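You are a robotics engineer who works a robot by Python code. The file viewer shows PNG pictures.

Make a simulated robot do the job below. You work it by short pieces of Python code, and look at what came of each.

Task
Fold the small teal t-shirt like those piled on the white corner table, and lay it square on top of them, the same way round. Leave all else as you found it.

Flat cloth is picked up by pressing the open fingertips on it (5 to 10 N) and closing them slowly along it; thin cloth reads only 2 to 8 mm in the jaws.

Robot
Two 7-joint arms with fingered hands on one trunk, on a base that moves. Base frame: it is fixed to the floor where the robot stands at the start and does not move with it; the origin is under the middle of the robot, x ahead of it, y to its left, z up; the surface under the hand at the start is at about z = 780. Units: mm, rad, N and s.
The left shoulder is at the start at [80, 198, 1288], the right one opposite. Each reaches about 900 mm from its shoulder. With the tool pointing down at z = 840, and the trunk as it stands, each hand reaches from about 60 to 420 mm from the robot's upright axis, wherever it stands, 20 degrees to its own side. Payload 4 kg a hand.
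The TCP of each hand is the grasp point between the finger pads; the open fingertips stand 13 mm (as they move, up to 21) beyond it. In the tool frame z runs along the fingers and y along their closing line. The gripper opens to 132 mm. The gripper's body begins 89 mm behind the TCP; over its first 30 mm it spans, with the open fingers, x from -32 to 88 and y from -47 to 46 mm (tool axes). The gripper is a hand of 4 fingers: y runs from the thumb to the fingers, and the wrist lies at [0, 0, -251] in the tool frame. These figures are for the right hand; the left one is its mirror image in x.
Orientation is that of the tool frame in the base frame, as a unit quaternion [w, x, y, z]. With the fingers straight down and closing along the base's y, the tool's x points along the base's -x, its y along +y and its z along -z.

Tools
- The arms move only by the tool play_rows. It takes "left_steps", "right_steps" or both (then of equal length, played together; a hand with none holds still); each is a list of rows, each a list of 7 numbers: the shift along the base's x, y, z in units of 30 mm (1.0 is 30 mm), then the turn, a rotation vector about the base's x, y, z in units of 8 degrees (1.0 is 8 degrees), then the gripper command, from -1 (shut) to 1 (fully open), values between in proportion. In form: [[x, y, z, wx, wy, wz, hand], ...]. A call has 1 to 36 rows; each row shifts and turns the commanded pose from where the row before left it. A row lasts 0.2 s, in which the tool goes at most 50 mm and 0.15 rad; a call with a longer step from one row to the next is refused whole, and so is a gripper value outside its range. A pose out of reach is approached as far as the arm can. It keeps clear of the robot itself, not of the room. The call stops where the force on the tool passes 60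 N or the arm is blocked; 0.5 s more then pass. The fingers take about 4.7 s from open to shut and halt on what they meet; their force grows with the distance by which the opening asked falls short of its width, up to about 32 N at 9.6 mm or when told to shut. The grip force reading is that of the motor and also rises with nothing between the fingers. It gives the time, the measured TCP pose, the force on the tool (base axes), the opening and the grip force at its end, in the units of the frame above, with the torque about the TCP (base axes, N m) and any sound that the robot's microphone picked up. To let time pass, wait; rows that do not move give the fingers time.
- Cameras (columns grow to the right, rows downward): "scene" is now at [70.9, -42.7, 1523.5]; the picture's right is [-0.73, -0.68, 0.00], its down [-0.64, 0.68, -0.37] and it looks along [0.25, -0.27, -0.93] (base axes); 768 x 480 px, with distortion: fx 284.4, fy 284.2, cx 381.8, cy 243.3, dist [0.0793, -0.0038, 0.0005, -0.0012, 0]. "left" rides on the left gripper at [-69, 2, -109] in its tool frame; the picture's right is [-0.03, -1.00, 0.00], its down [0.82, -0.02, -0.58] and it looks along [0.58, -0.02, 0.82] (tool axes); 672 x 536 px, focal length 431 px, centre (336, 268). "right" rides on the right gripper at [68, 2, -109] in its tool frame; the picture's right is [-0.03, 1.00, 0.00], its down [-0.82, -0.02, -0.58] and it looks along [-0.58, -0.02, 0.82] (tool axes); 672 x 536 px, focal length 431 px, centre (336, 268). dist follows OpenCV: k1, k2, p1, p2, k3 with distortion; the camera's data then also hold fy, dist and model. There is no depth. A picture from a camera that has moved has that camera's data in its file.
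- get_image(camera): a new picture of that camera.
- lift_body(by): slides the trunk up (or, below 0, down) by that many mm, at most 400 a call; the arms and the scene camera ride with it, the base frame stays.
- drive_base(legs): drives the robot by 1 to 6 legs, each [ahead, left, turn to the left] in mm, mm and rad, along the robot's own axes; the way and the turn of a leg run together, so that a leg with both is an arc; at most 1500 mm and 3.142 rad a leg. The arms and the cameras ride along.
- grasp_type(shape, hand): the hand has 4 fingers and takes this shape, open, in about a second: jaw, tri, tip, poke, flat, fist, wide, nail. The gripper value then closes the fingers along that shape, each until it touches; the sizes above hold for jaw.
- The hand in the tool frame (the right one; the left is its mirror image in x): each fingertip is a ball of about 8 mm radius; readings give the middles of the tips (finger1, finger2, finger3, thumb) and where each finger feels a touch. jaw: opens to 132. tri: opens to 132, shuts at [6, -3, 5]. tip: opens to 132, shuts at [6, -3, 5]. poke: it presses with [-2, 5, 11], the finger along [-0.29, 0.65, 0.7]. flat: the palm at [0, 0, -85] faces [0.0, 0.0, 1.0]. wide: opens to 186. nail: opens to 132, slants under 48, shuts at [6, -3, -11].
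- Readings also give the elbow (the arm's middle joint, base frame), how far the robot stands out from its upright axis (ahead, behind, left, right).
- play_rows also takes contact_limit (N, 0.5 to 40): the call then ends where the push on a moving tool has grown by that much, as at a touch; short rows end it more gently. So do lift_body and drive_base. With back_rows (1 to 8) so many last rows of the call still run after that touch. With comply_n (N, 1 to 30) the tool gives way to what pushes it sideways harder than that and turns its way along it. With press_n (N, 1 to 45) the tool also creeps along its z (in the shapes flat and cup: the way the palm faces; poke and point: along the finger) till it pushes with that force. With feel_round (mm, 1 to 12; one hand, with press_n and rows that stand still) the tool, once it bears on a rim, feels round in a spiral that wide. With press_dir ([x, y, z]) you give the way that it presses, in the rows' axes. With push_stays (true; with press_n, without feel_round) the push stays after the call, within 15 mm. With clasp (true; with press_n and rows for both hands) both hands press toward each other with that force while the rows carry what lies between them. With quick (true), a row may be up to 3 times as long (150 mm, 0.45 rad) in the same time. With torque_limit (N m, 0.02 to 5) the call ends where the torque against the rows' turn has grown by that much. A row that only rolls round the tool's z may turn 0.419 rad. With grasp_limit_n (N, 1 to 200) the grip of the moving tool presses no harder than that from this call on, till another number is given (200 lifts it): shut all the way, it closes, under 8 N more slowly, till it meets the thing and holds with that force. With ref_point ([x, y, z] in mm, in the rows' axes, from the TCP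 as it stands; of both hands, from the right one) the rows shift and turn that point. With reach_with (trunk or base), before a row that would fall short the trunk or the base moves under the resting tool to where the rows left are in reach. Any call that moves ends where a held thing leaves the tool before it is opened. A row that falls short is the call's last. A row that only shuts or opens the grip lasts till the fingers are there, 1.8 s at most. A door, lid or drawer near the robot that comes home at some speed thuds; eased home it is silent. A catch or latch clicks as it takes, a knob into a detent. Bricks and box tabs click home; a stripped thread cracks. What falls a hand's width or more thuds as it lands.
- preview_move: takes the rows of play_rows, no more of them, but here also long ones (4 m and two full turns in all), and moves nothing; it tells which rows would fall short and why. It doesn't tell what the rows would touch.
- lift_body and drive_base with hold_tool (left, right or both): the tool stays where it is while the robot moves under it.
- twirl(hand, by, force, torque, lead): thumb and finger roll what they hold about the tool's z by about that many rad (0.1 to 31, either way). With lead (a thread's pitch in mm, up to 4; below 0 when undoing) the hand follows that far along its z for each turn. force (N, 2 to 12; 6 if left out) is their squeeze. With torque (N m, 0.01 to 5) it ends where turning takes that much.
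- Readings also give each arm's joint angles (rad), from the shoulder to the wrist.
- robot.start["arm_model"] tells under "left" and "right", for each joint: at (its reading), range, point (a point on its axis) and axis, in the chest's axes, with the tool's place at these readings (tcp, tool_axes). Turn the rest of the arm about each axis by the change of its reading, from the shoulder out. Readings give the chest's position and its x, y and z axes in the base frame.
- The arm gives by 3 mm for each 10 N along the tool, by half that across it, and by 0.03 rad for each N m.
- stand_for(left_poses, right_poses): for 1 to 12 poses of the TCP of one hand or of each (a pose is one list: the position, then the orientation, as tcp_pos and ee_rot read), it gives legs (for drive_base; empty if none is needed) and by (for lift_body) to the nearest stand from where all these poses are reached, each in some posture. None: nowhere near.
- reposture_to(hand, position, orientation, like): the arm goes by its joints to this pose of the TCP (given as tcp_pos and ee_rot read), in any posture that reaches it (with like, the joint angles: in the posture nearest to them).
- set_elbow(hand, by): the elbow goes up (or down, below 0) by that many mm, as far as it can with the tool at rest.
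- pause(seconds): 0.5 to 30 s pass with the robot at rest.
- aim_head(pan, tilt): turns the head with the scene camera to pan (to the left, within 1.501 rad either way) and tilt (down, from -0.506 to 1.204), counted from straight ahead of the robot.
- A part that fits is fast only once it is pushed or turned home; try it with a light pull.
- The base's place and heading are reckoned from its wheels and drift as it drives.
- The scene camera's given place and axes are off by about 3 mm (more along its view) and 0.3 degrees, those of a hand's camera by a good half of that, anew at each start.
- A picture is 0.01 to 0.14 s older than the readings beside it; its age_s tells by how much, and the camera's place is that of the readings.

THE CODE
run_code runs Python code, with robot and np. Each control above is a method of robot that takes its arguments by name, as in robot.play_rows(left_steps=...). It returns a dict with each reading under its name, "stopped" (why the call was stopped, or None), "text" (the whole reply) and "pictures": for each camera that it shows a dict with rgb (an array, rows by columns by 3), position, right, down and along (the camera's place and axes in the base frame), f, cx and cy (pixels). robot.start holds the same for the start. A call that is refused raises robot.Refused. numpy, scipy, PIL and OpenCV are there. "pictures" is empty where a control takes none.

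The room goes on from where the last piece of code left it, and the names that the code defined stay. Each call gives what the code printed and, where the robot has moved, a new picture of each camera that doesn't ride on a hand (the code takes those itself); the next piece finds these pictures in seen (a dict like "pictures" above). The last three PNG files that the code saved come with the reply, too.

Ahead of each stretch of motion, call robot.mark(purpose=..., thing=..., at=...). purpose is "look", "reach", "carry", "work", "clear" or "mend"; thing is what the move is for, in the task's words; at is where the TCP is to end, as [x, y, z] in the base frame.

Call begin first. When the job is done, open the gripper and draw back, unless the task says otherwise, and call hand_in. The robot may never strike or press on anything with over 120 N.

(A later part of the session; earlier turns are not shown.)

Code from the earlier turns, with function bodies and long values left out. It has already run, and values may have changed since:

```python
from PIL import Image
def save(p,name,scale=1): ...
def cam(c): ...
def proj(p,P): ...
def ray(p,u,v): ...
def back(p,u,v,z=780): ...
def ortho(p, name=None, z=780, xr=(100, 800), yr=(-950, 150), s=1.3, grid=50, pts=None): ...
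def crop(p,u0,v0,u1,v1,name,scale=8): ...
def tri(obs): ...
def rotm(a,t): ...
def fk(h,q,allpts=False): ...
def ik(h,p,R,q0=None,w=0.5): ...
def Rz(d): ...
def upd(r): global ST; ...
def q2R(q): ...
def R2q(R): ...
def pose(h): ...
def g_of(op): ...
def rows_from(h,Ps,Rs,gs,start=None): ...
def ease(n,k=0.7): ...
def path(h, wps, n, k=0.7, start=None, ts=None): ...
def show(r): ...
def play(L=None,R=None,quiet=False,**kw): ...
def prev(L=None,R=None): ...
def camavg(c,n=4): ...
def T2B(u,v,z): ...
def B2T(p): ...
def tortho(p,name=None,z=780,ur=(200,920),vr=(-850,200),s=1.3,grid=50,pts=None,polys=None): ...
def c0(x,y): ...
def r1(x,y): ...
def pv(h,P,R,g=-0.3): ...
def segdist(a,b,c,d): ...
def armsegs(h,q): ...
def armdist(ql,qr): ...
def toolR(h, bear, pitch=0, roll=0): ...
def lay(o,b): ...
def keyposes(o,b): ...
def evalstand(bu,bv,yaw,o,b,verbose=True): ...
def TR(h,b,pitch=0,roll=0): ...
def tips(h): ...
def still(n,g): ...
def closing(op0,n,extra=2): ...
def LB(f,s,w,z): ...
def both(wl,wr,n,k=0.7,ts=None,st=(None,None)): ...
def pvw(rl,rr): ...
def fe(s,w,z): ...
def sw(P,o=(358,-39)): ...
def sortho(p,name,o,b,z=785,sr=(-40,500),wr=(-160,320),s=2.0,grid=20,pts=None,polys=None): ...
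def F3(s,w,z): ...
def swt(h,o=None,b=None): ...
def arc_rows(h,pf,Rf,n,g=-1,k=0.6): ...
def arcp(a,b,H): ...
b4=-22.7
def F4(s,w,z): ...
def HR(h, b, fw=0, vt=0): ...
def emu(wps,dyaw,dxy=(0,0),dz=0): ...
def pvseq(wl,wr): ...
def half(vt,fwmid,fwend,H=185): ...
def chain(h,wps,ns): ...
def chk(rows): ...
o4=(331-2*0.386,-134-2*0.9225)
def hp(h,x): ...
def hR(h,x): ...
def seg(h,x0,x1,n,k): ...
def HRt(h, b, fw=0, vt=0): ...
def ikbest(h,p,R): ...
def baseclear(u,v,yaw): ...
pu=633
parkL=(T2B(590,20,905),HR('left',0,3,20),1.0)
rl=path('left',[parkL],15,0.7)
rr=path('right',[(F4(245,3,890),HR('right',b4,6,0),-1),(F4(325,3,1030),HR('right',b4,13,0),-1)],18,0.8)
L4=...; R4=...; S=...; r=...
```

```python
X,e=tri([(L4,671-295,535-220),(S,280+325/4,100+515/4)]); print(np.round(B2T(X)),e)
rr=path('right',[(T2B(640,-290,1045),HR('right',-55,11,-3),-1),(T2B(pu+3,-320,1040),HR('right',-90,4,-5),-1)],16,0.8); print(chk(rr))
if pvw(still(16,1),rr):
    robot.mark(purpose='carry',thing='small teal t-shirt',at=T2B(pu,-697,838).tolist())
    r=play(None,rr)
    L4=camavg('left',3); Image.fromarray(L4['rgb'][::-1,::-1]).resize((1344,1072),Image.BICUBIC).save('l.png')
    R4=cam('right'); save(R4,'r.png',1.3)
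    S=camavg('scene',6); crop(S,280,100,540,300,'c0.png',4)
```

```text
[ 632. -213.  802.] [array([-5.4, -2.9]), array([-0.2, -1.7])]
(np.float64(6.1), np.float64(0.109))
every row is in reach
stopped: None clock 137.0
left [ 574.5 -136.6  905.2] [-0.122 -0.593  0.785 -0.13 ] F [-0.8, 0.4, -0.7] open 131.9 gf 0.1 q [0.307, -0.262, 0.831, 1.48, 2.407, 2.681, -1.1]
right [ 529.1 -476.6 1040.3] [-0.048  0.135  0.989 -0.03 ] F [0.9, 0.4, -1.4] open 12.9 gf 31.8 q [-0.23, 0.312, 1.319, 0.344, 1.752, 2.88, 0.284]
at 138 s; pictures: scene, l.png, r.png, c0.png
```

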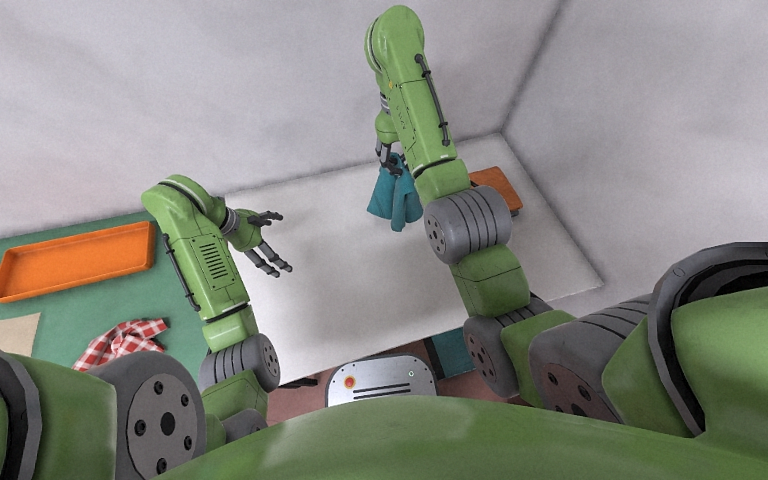

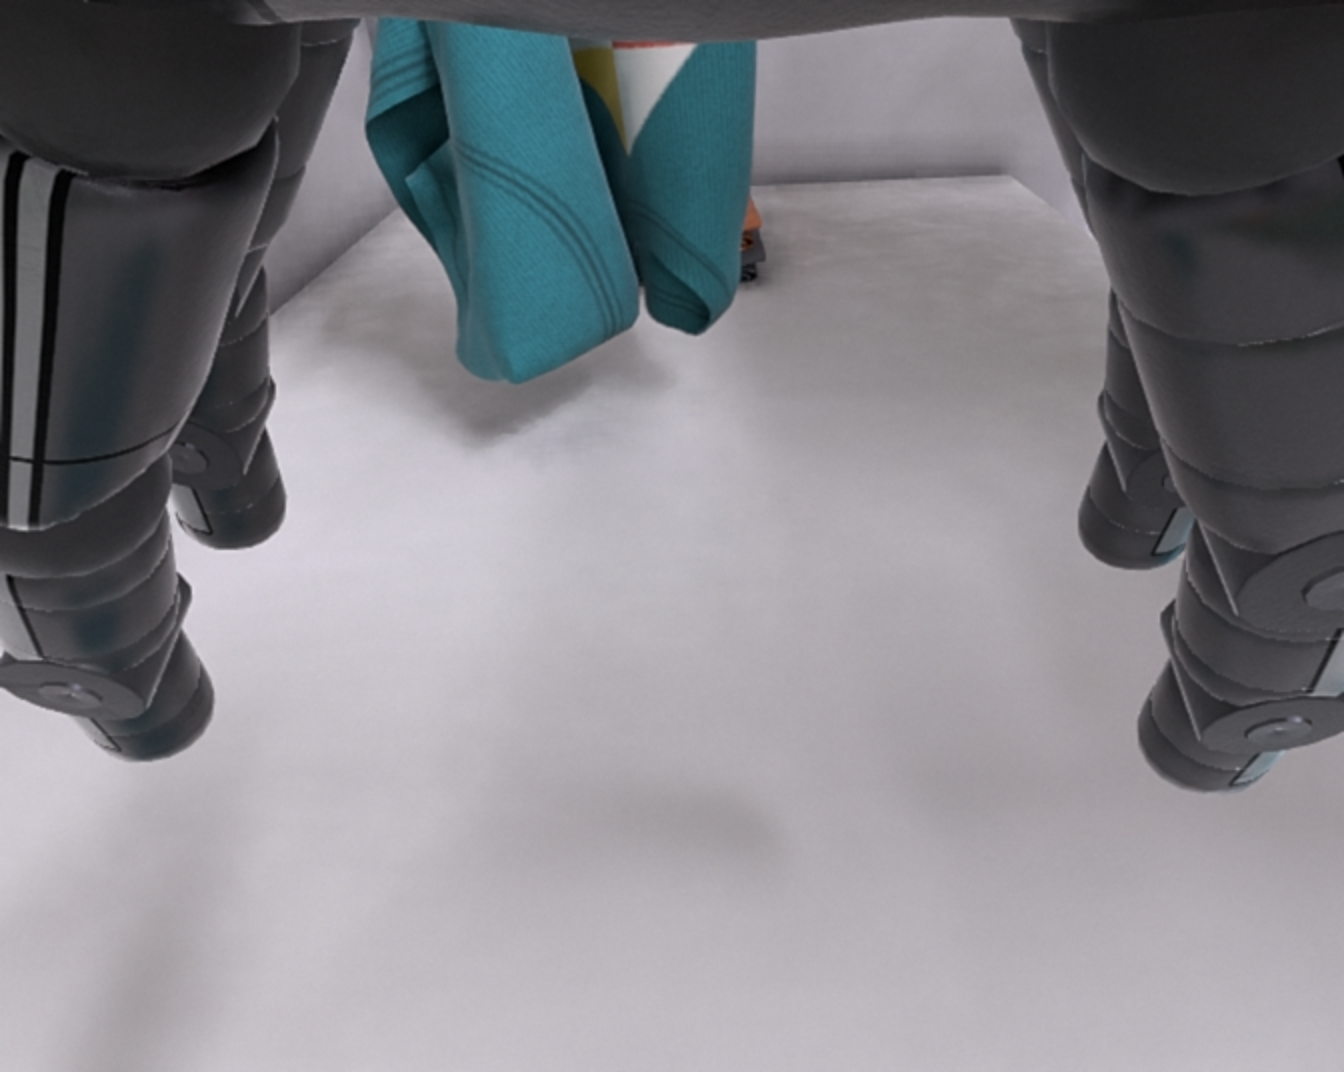

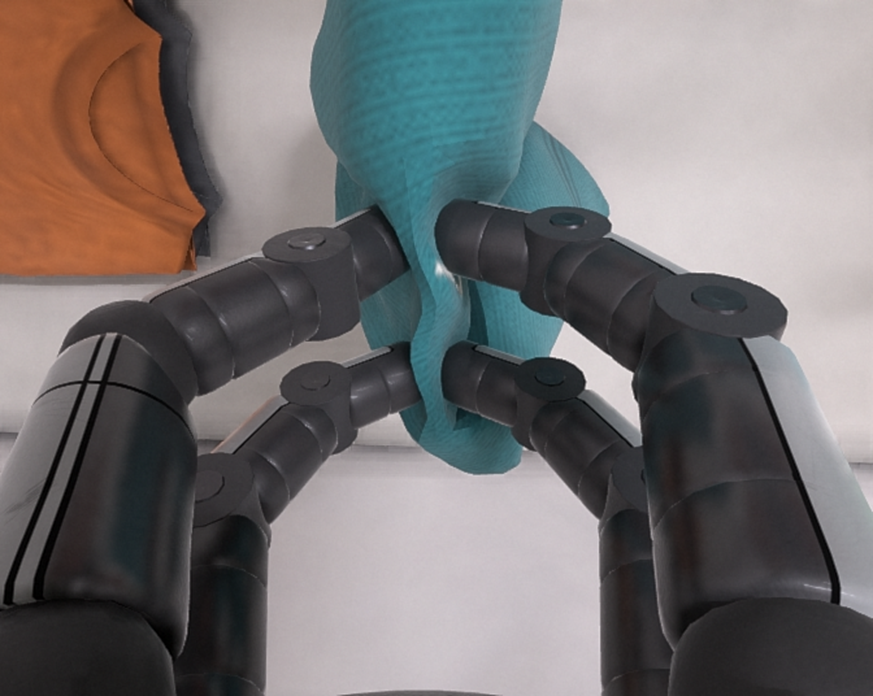

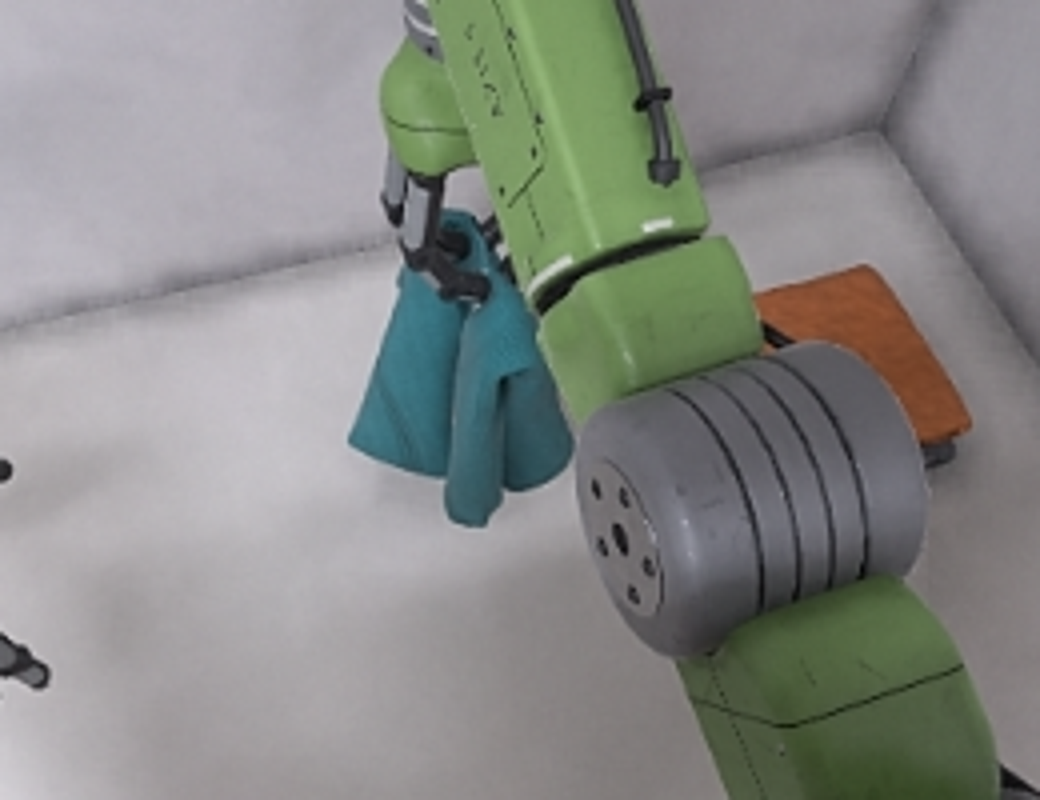

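```python
b5=-20; c5=(600,-210); f5=lay(c5,b5)
def F5(s,w,z): return T2B(*f5(s,w,z))
for fw,vtl in [(15,50),(20,45),(25,45)]:
    wr=[(F5(0,0,1040),HR('right',b5,fw,0),-1)]*3+[(F5(0,0,1040),HR('right',b5,fw,5),-1)]
    wl=[(F5(0,150,1050),HR('left',b5,fw,vtl),0),(F5(-10,62,1000),HR('left',b5,fw,vtl),0),(F5(-10,62,1000),HR('left',b5,fw,vtl),-1),(F5(0,68,1040),HR('left',b5,fw,20),-1)]
    print(fw,vtl); pvw(chain('left',wl,[10,4,1,4]),chain('right',wr,[10,4,1,4]))
```

```text
15 50
Traceback (most recent call last):
  File "code57", line 7, in <module>
    print(fw,vtl); pvw(chain('left',wl,[10,4,1,4]),chain('right',wr,[10,4,1,4]))
                       ~~~~~^^^^^^^^^^^^^^^^^^^^^^
  File "code39", line 7, in chain
    rows+=path(h,[w],n,0,st); st=w[:2]
          ~~~~^^^^^^^^^^^^^^
  File "code5", line 29, in path
    ts=np.r_[0,np.cumsum(d)]; ts/=ts[-1]
                              ^^^^^^^^^^
numpy._core._exceptions._UFuncOutputCastingError: Cannot cast ufunc 'divide' output from dtype('float64') to dtype('int64') with casting rule 'same_kind'
at 138 s; pictures: none, as the robot has not moved
```

```python
def chain(h,wps,ns):
    st=None; rows=[]
    for w,n in zip(wps,ns):
        rows+=path(h,[w],n,0,st,ts=[0.,1.]); st=w[:2]
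    return rows
for fw,vtl in [(15,50),(20,45),(25,45)]:
    wr=[(F5(0,0,1040),HR('right',b5,fw,0),-1)]*3+[(F5(0,0,1040),HR('right',b5,fw,5),-1)]
    wl=[(F5(0,150,1050),HR('left',b5,fw,vtl),0),(F5(-10,62,1000),HR('left',b5,fw,vtl),0),(F5(-10,62,1000),HR('left',b5,fw,vtl),-1),(F5(0,68,1040),HR('left',b5,fw,20),-1)]
    print(fw,vtl); pvw(chain('left',wl,[10,4,1,4]),chain('right',wr,[10,4,1,4]))
```

```text
15 50
left hand would fall short: row 12, 14 (row 12: joint 5, 6 at its end (1 is at the shoulder); short by 10.0 mm and 0.035 rad; another posture of the arm reaches the last pose; with reach_with the robot looks for a place from which the rows are in reach)
20 45
left hand would fall short: row 13, 14 (row 13: joint 5, 6 at its end (1 is at the shoulder); short by 16.0 mm and 0.0 rad; another posture of the arm reaches the last pose; with reach_with the robot looks for a place from which the rows are in reach)
25 45
left hand would fall short: row 11, 13, 14 (row 11: joint 5, 6 at its end (1 is at the shoulder); short by 26.0 mm and 0.017 rad; another posture of the arm reaches the last pose; with reach_with the robot looks for a place from which the rows are in reach)
at 141 s; pictures: scene
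```

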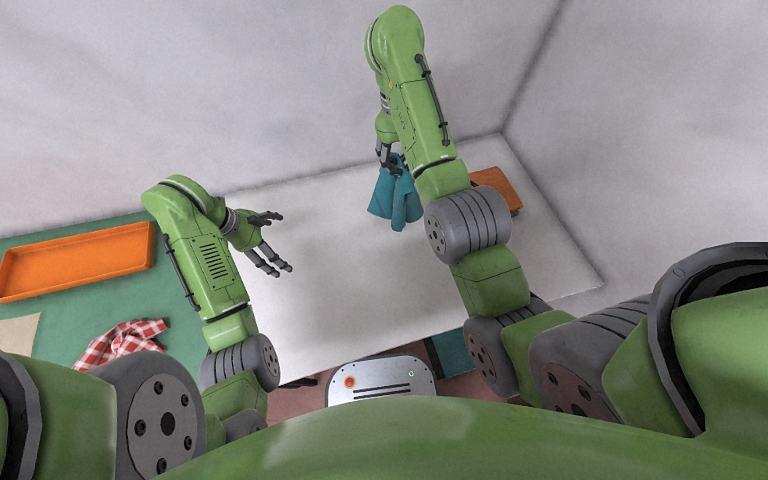

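```python
L4=camavg('left',2); Image.fromarray(L4['rgb'][::-1,::-1]).resize((1008,804),Image.BICUBIC).save('l.png')
R4=cam('right'); save(R4,'r.png',1.0)
for (c5,b5) in [((600,-210),-20),((600,-230),-30),((580,-190),-35)]:
  f5=lay(c5,b5)
  for fw,vtl in [(12,40),(15,32),(18,25)]:
    wr=[(F5(0,0,1040),HR('right',b5,fw,0),-1)]*3+[(F5(0,0,1040),HR('right',b5,fw,5),-1)]
    wl=[(F5(0,130,1050),HR('left',b5,fw,vtl),0),(F5(-10,62,1000),HR('left',b5,fw,vtl),0),(F5(-10,62,1000),HR('left',b5,fw,vtl),-1),(F5(0,68,1040),HR('left',b5,fw,20),-1)]
    print(c5,b5,fw,vtl); pvw(chain('left',wl,[10,4,1,4]),chain('right',wr,[10,4,1,4]))
```

```text
(600, -210) -20 12 40
every row is in reach
(600, -210) -20 15 32
every row is in reach
(600, -210) -20 18 25
every row is in reach
(600, -230) -30 12 40
every row is in reach
(600, -230) -30 15 32
every row is in reach
(600, -230) -30 18 25
every row is in reach
(580, -190) -35 12 40
every row is in reach
(580, -190) -35 15 32
every row is in reach
(580, -190) -35 18 25
every row is in reach
at 142 s; pictures: scene, l.png, r.png
```

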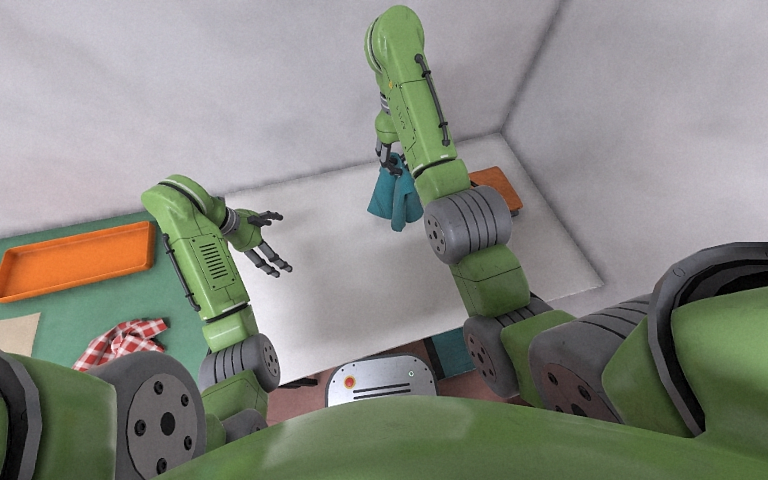

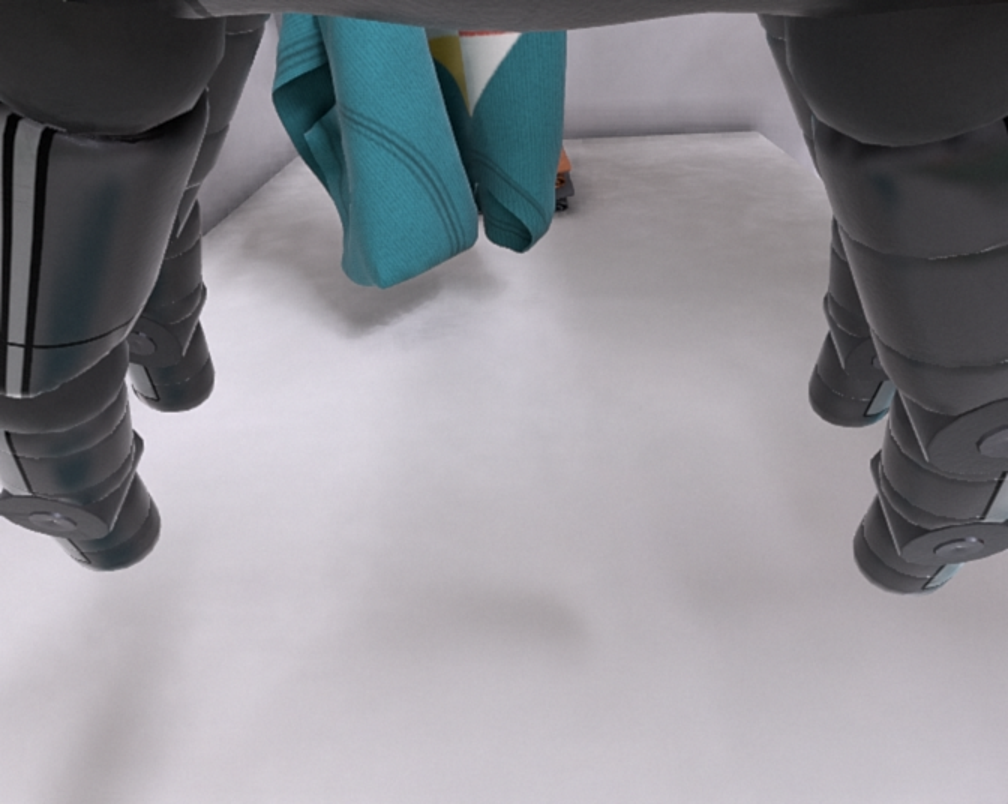

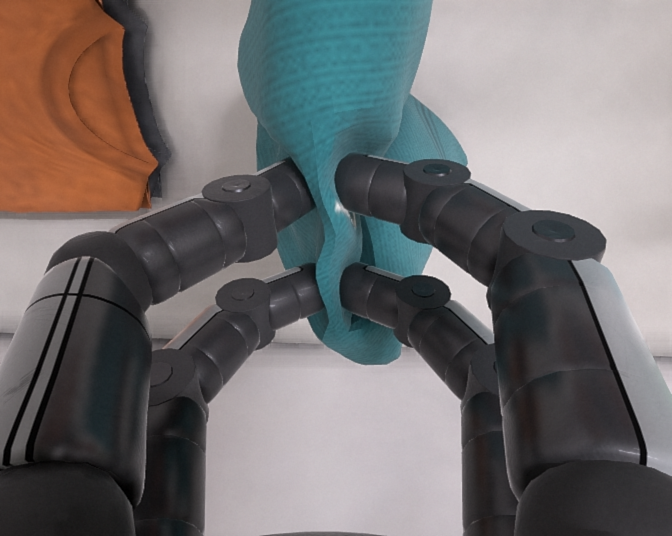

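```python
c5=(580,-190); b5=-35; f5=lay(c5,b5)
n=24
rr=path('right',[(F5(0,0,1042),HR('right',b5,12,0),-1)],n,0.95)
rl=path('left',[(F5(-15,190,1000),HR('left',b5+15,8,30),g_of(110)),(F5(-10,150,1062),HR('left',b5,12,38),g_of(90))],n,0.8)
if pvw(rl,rr):
    robot.mark(purpose='mend',thing='small teal t-shirt',at=F5(-10,150,1062).tolist())
    r=play(rl,rr)
    L4=camavg('left',3); Image.fromarray(L4['rgb'][::-1,::-1]).resize((1344,1072),Image.BICUBIC).save('l.png')
    R4=cam('right'); save(R4,'r.png',1.3)
    S=camavg('scene',6); crop(S,260,120,460,320,'c0.png',5)
```

```text
every row is in reach
stopped: None clock 146.8
left [ 618.5 -231.9 1061.8] [-0.268 -0.291  0.896 -0.202] F [1.9, -0.9, -2.2] open 88.7 gf 0.2 q [0.234, 0.185, 1.454, 0.244, 2.546, 2.882, -1.758]
right [ 509.3 -336.4 1042.1] [ 0.034 -0.338  0.936 -0.096] F [1.0, 0.4, -0.7] open 12.9 gf 31.9 q [-0.583, -0.148, 1.583, 0.677, 1.84, 2.655, -0.18]
at 148 s; pictures: scene, l.png, r.png, c0.png
```

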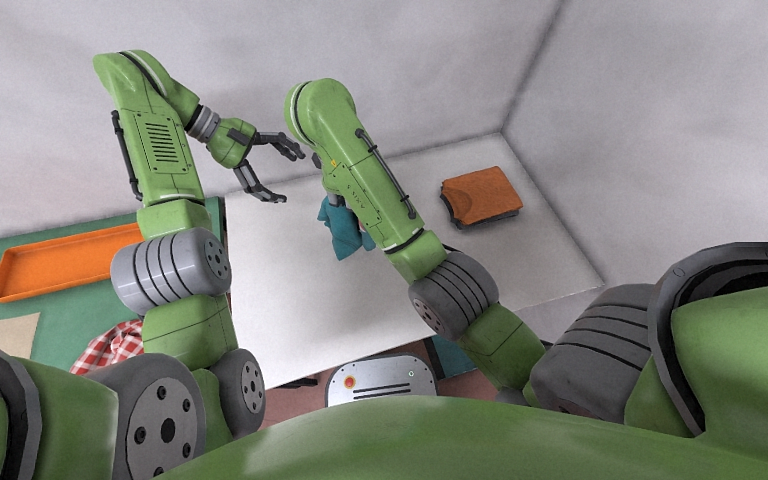

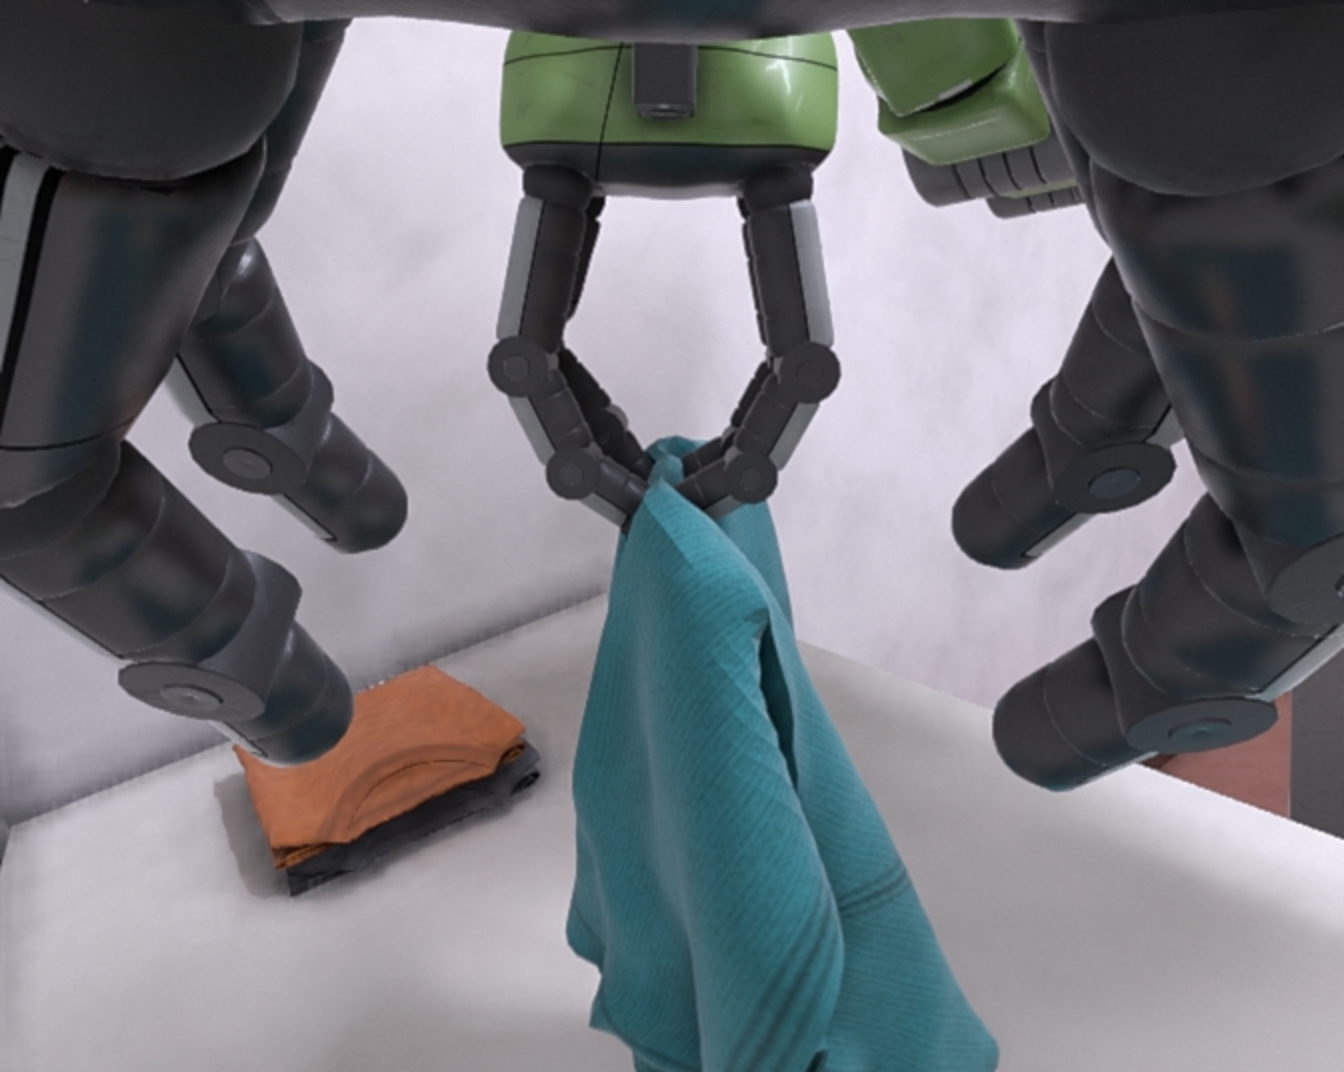

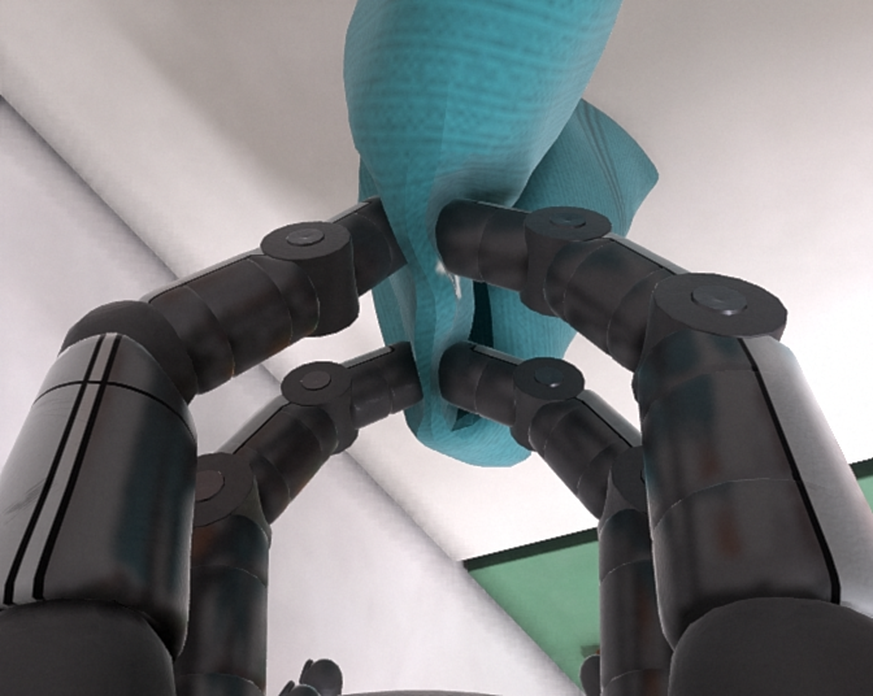

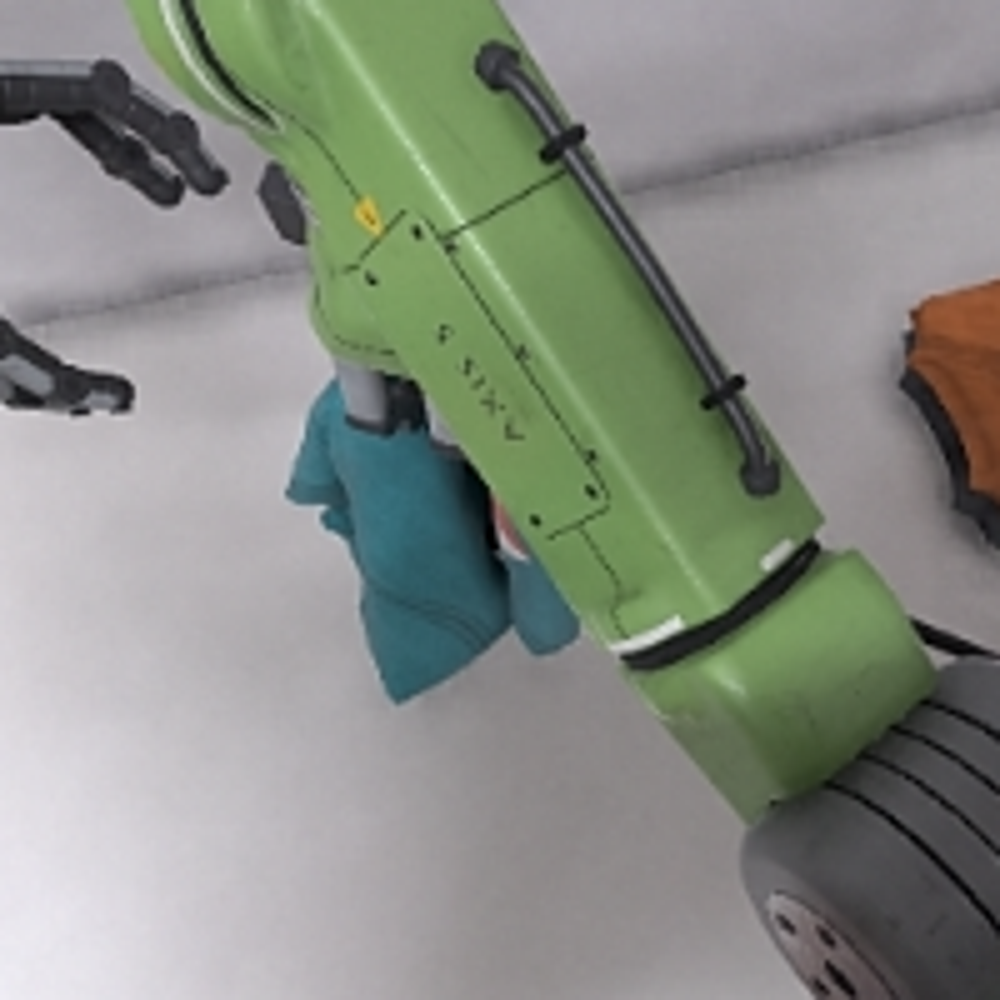

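```python
def lf(x,y): return (671-x/2,535-y/2)
def swz(P,o=None,b=None):
    o=c5 if o is None else o; e=np.radians(b5 if b is None else b); d=B2T(P)-np.r_[o,0]
    return np.round([d[0]*np.cos(e)+d[1]*np.sin(e),-d[0]*np.sin(e)+d[1]*np.cos(e),d[2]])
for nm,obs in [('corner L/R',[(L4,*lf(765,610)),(R4,528/1.3,458/1.3)]),
               ('corner L/S a',[(L4,*lf(765,610)),(S,260+288/5,120+495/5)]),
               ('corner L/S b',[(L4,*lf(765,610)),(S,260+338/5,120+470/5)]),
               ('chest tip L/S',[(L4,*lf(997,1055)),(S,260+398/5,120+702/5)]),
               ('chest tip L/R',[(L4,*lf(997,1055)),(R4,658/1.3,178/1.3)]),
               ('ridge L/R',[(L4,*lf(700,540)),(R4,470/1.3,455/1.3)])]:
    X,e=tri(obs); print(nm,swz(X),e)
print(swt('right',c5,b5))
Image.fromarray(L4['rgb'][::-1,::-1][200:536,250:520]).resize((945,1176),Image.BICUBIC).save('l.png')
```

```text
corner L/R [ -23.   67. 1019.] [array([ 2.1, -0.4]), array([2.6, 0.3])]
corner L/S a [ -42.   58. 1007.] [array([-34.8,  -9.5]), array([ 3.8, -7.5])]
corner L/S b [ -33.   43. 1005.] [array([-15. ,  -4.6]), array([ 1.7, -3.4])]
chest tip L/S [-77.  28. 820.] [array([4.1, 1.6]), array([-0.7,  0.7])]
chest tip L/R [-78.  36. 828.] [array([ 0.5, -0.2]), array([0.6, 0.1])]
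ridge L/R [  -8.   51. 1036.] [array([ 4.5, -0.2]), array([6.4, 0.1])]
[[  -6.9  -18.1 1039.6]
 [  -7.1   18.2 1038.7]
 [   8.2   18.1 1041.4]
 [  10.3  -18.4 1040.9]]
at 148 s; pictures: l.png
```

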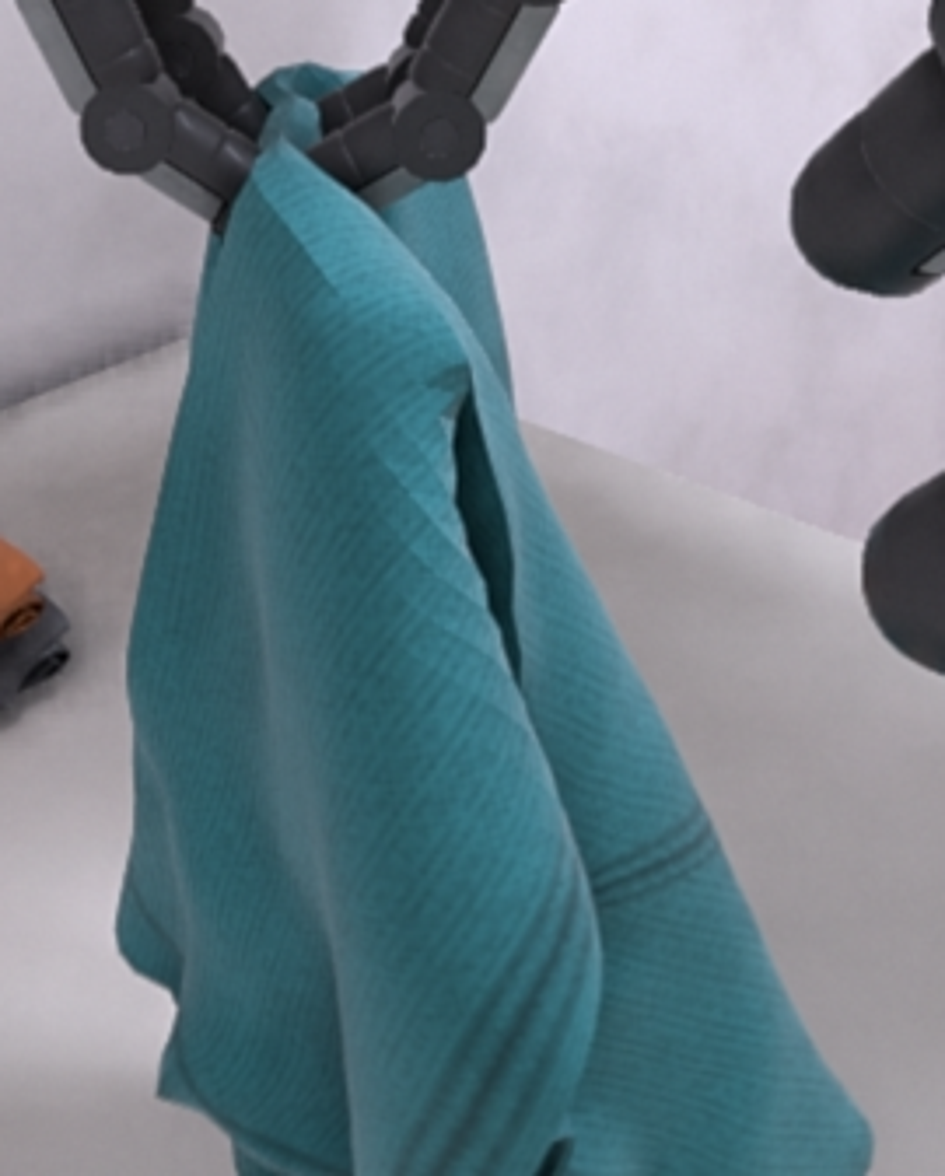

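```python
gl=(F5(-12,69,1013),HR('left',b5,12,27),g_of(62))
rl=path('left',[(F5(-11,105,1030),HR('left',b5,12,30),g_of(78)),gl],10,0.7)
nxt=rows_from('left',[F5(0,90,1037)],[HR('left',b5,12,16)],[-1],start=gl[:2])
if pvw(rl+nxt,still(11,-1)):
    robot.mark(purpose='mend',thing='small teal t-shirt',at=gl[0].tolist())
    r=play(rl,None); print(swt('left',c5,b5))
    L4=camavg('left',2); Image.fromarray(L4['rgb'][::-1,::-1]).resize((1344,1072),Image.BICUBIC).save('l.png')
    R4=cam('right'); Image.fromarray(R4['rgb'][::-1,::-1]).resize((1344,1072),Image.BICUBIC).save('r.png')
```

```text
every row is in reach
stopped: None clock 150.1
left [ 554.9 -283.2 1013. ] [-0.186 -0.303  0.919 -0.172] F [1.9, -0.6, -2.6] open 61.5 gf 0.1 q [0.021, -0.197, 1.459, 0.749, 2.608, 2.641, -1.374]
right [ 509.4 -336.9 1042.1] [ 0.034 -0.338  0.936 -0.096] F [1.2, 0.5, -1.5] open 12.9 gf 31.5 q [-0.581, -0.147, 1.576, 0.681, 1.843, 2.651, -0.176]
[[ -46.6   82.9  993.3]
 [ -51.5   50.5 1009.1]
 [  26.3   50.6 1023.3]
 [  29.2   82.3 1007.8]]
at 150 s; pictures: scene, l.png, r.png
```

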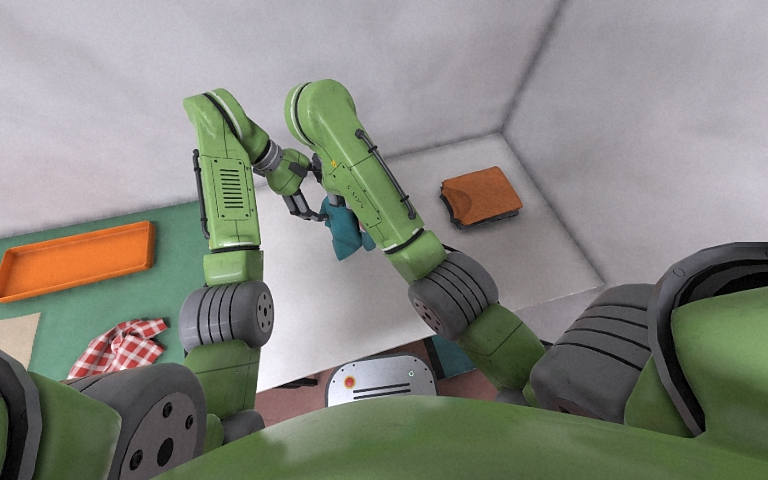

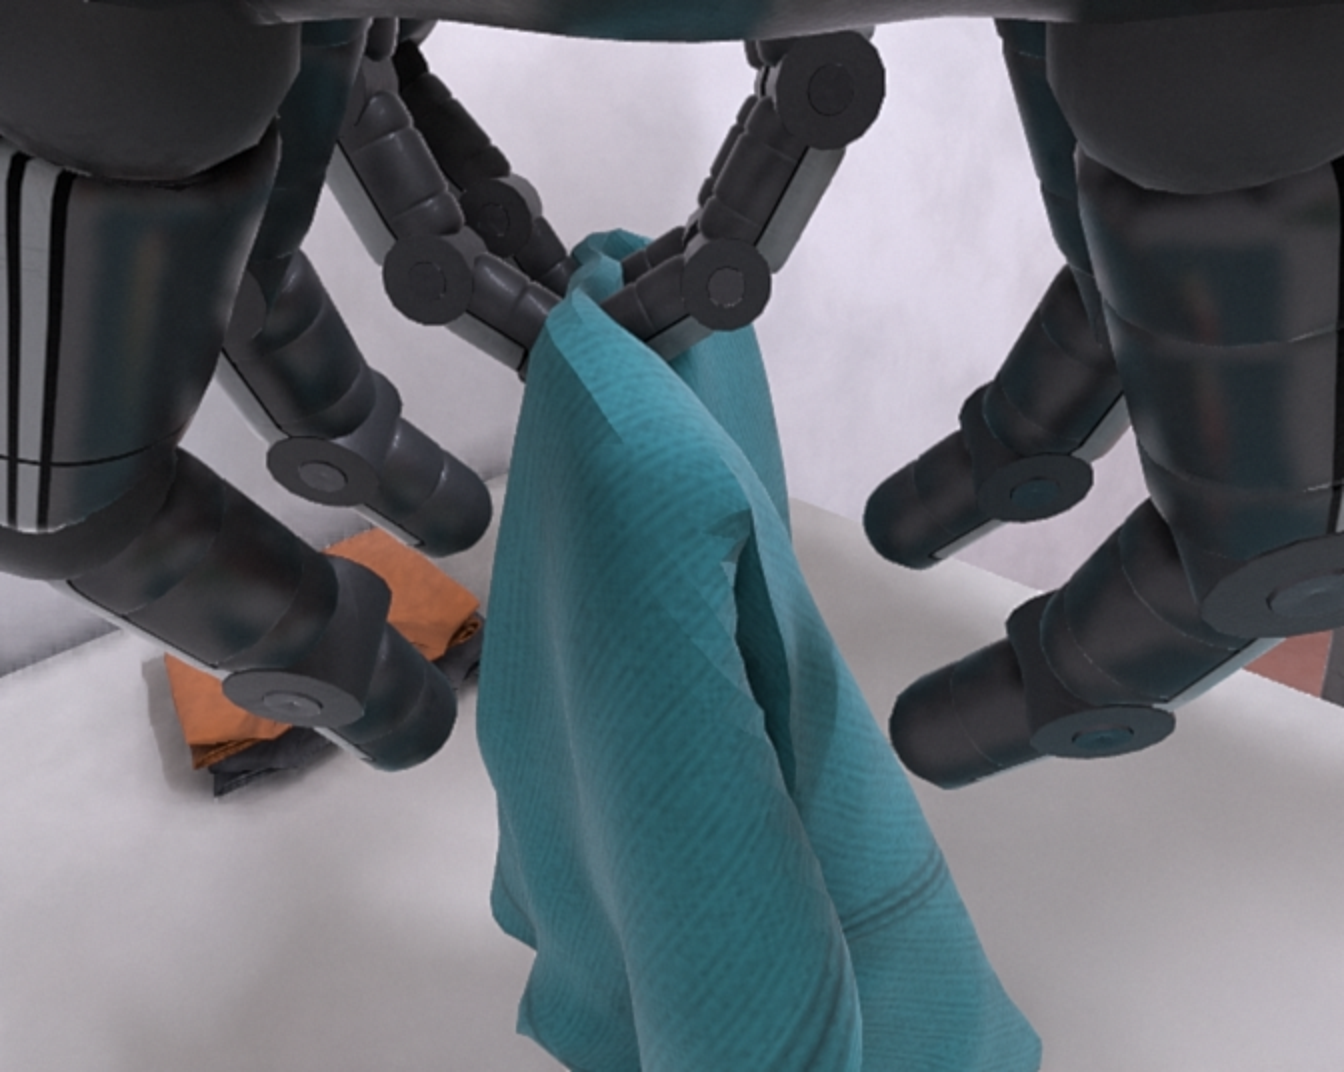

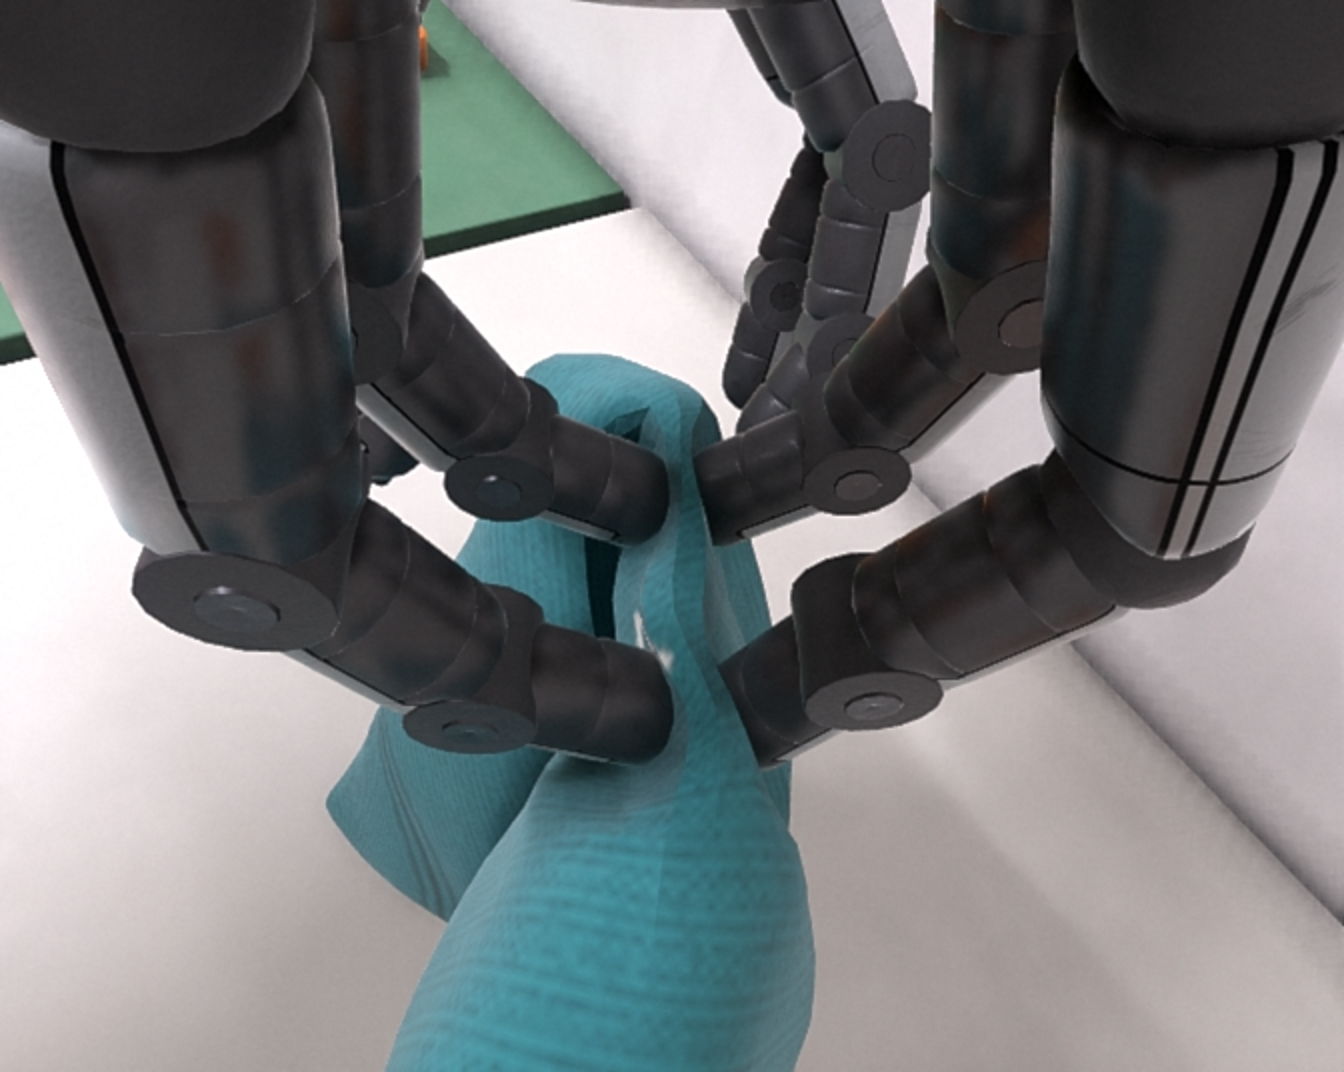

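```python
robot.mark(purpose='mend',thing='small teal t-shirt',at=F5(0,86,1037).tolist())
rl=path('left',[(F5(-8,73,1014),HR('left',b5,12,27),-1)],12,0.0)+still(2,-1)
r=play(rl,None); print(r['left_fingertips'])
L4=camavg('left',2); Image.fromarray(L4['rgb'][::-1,::-1]).resize((1008,804),Image.BICUBIC).save('l0.png')
if r['stopped'] is None:
    rl=path('left',[(F5(0,84,1036),HR('left',b5,12,17),-1)],8,0.7)
    if pvw(rl,still(8,-1)):
        r=play(rl,None); print(swt('left',c5,b5))
        L4=camavg('left',2); Image.fromarray(L4['rgb'][::-1,::-1]).resize((1008,804),Image.BICUBIC).save('l.png')
        S=camavg('scene',6); crop(S,260,120,460,320,'c0.png',5)
```

```text
stopped: None clock 155.7
left [ 560.9 -283.2 1014.9] [-0.184 -0.305  0.918 -0.176] F [0.9, 0.1, -1.4] open 0.0 gf 32.0 q [0.028, -0.178, 1.445, 0.749, 2.616, 2.632, -1.365]
right [ 509.5 -336.8 1041.9] [ 0.034 -0.338  0.936 -0.096] F [1.2, 0.4, -1.9] open 12.9 gf 31.9 q [-0.581, -0.147, 1.576, 0.681, 1.843, 2.651, -0.176]
[[-17.2, 4.9, 5.9], [18.5, 8.2, 6.7], [18.1, -7.4, 6.9], [-18.2, -3.4, 4.5]]
every row is in reach
stopped: None clock 158.2
left [ 573.7 -282.7 1035.8] [-0.103 -0.322  0.929 -0.148] F [-1.9, -1.3, -1.3] open 0.0 gf 32.1 q [-0.042, -0.168, 1.511, 0.77, 2.412, 2.67, -1.36]
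right [ 509.3 -336.8 1042.3] [ 0.034 -0.338  0.936 -0.096] F [1.2, 1.3, -1.7] open 12.9 gf 32.0 q [-0.581, -0.143, 1.588, 0.668, 1.836, 2.66, -0.183]
[[  -2.8   98.5 1024.3]
 [  -7.8   64.1 1033.1]
 [   7.5   64.5 1036.1]
 [   5.1   99.9 1027.1]]
at 159 s; pictures: scene, l0.png, l.png, c0.png
```

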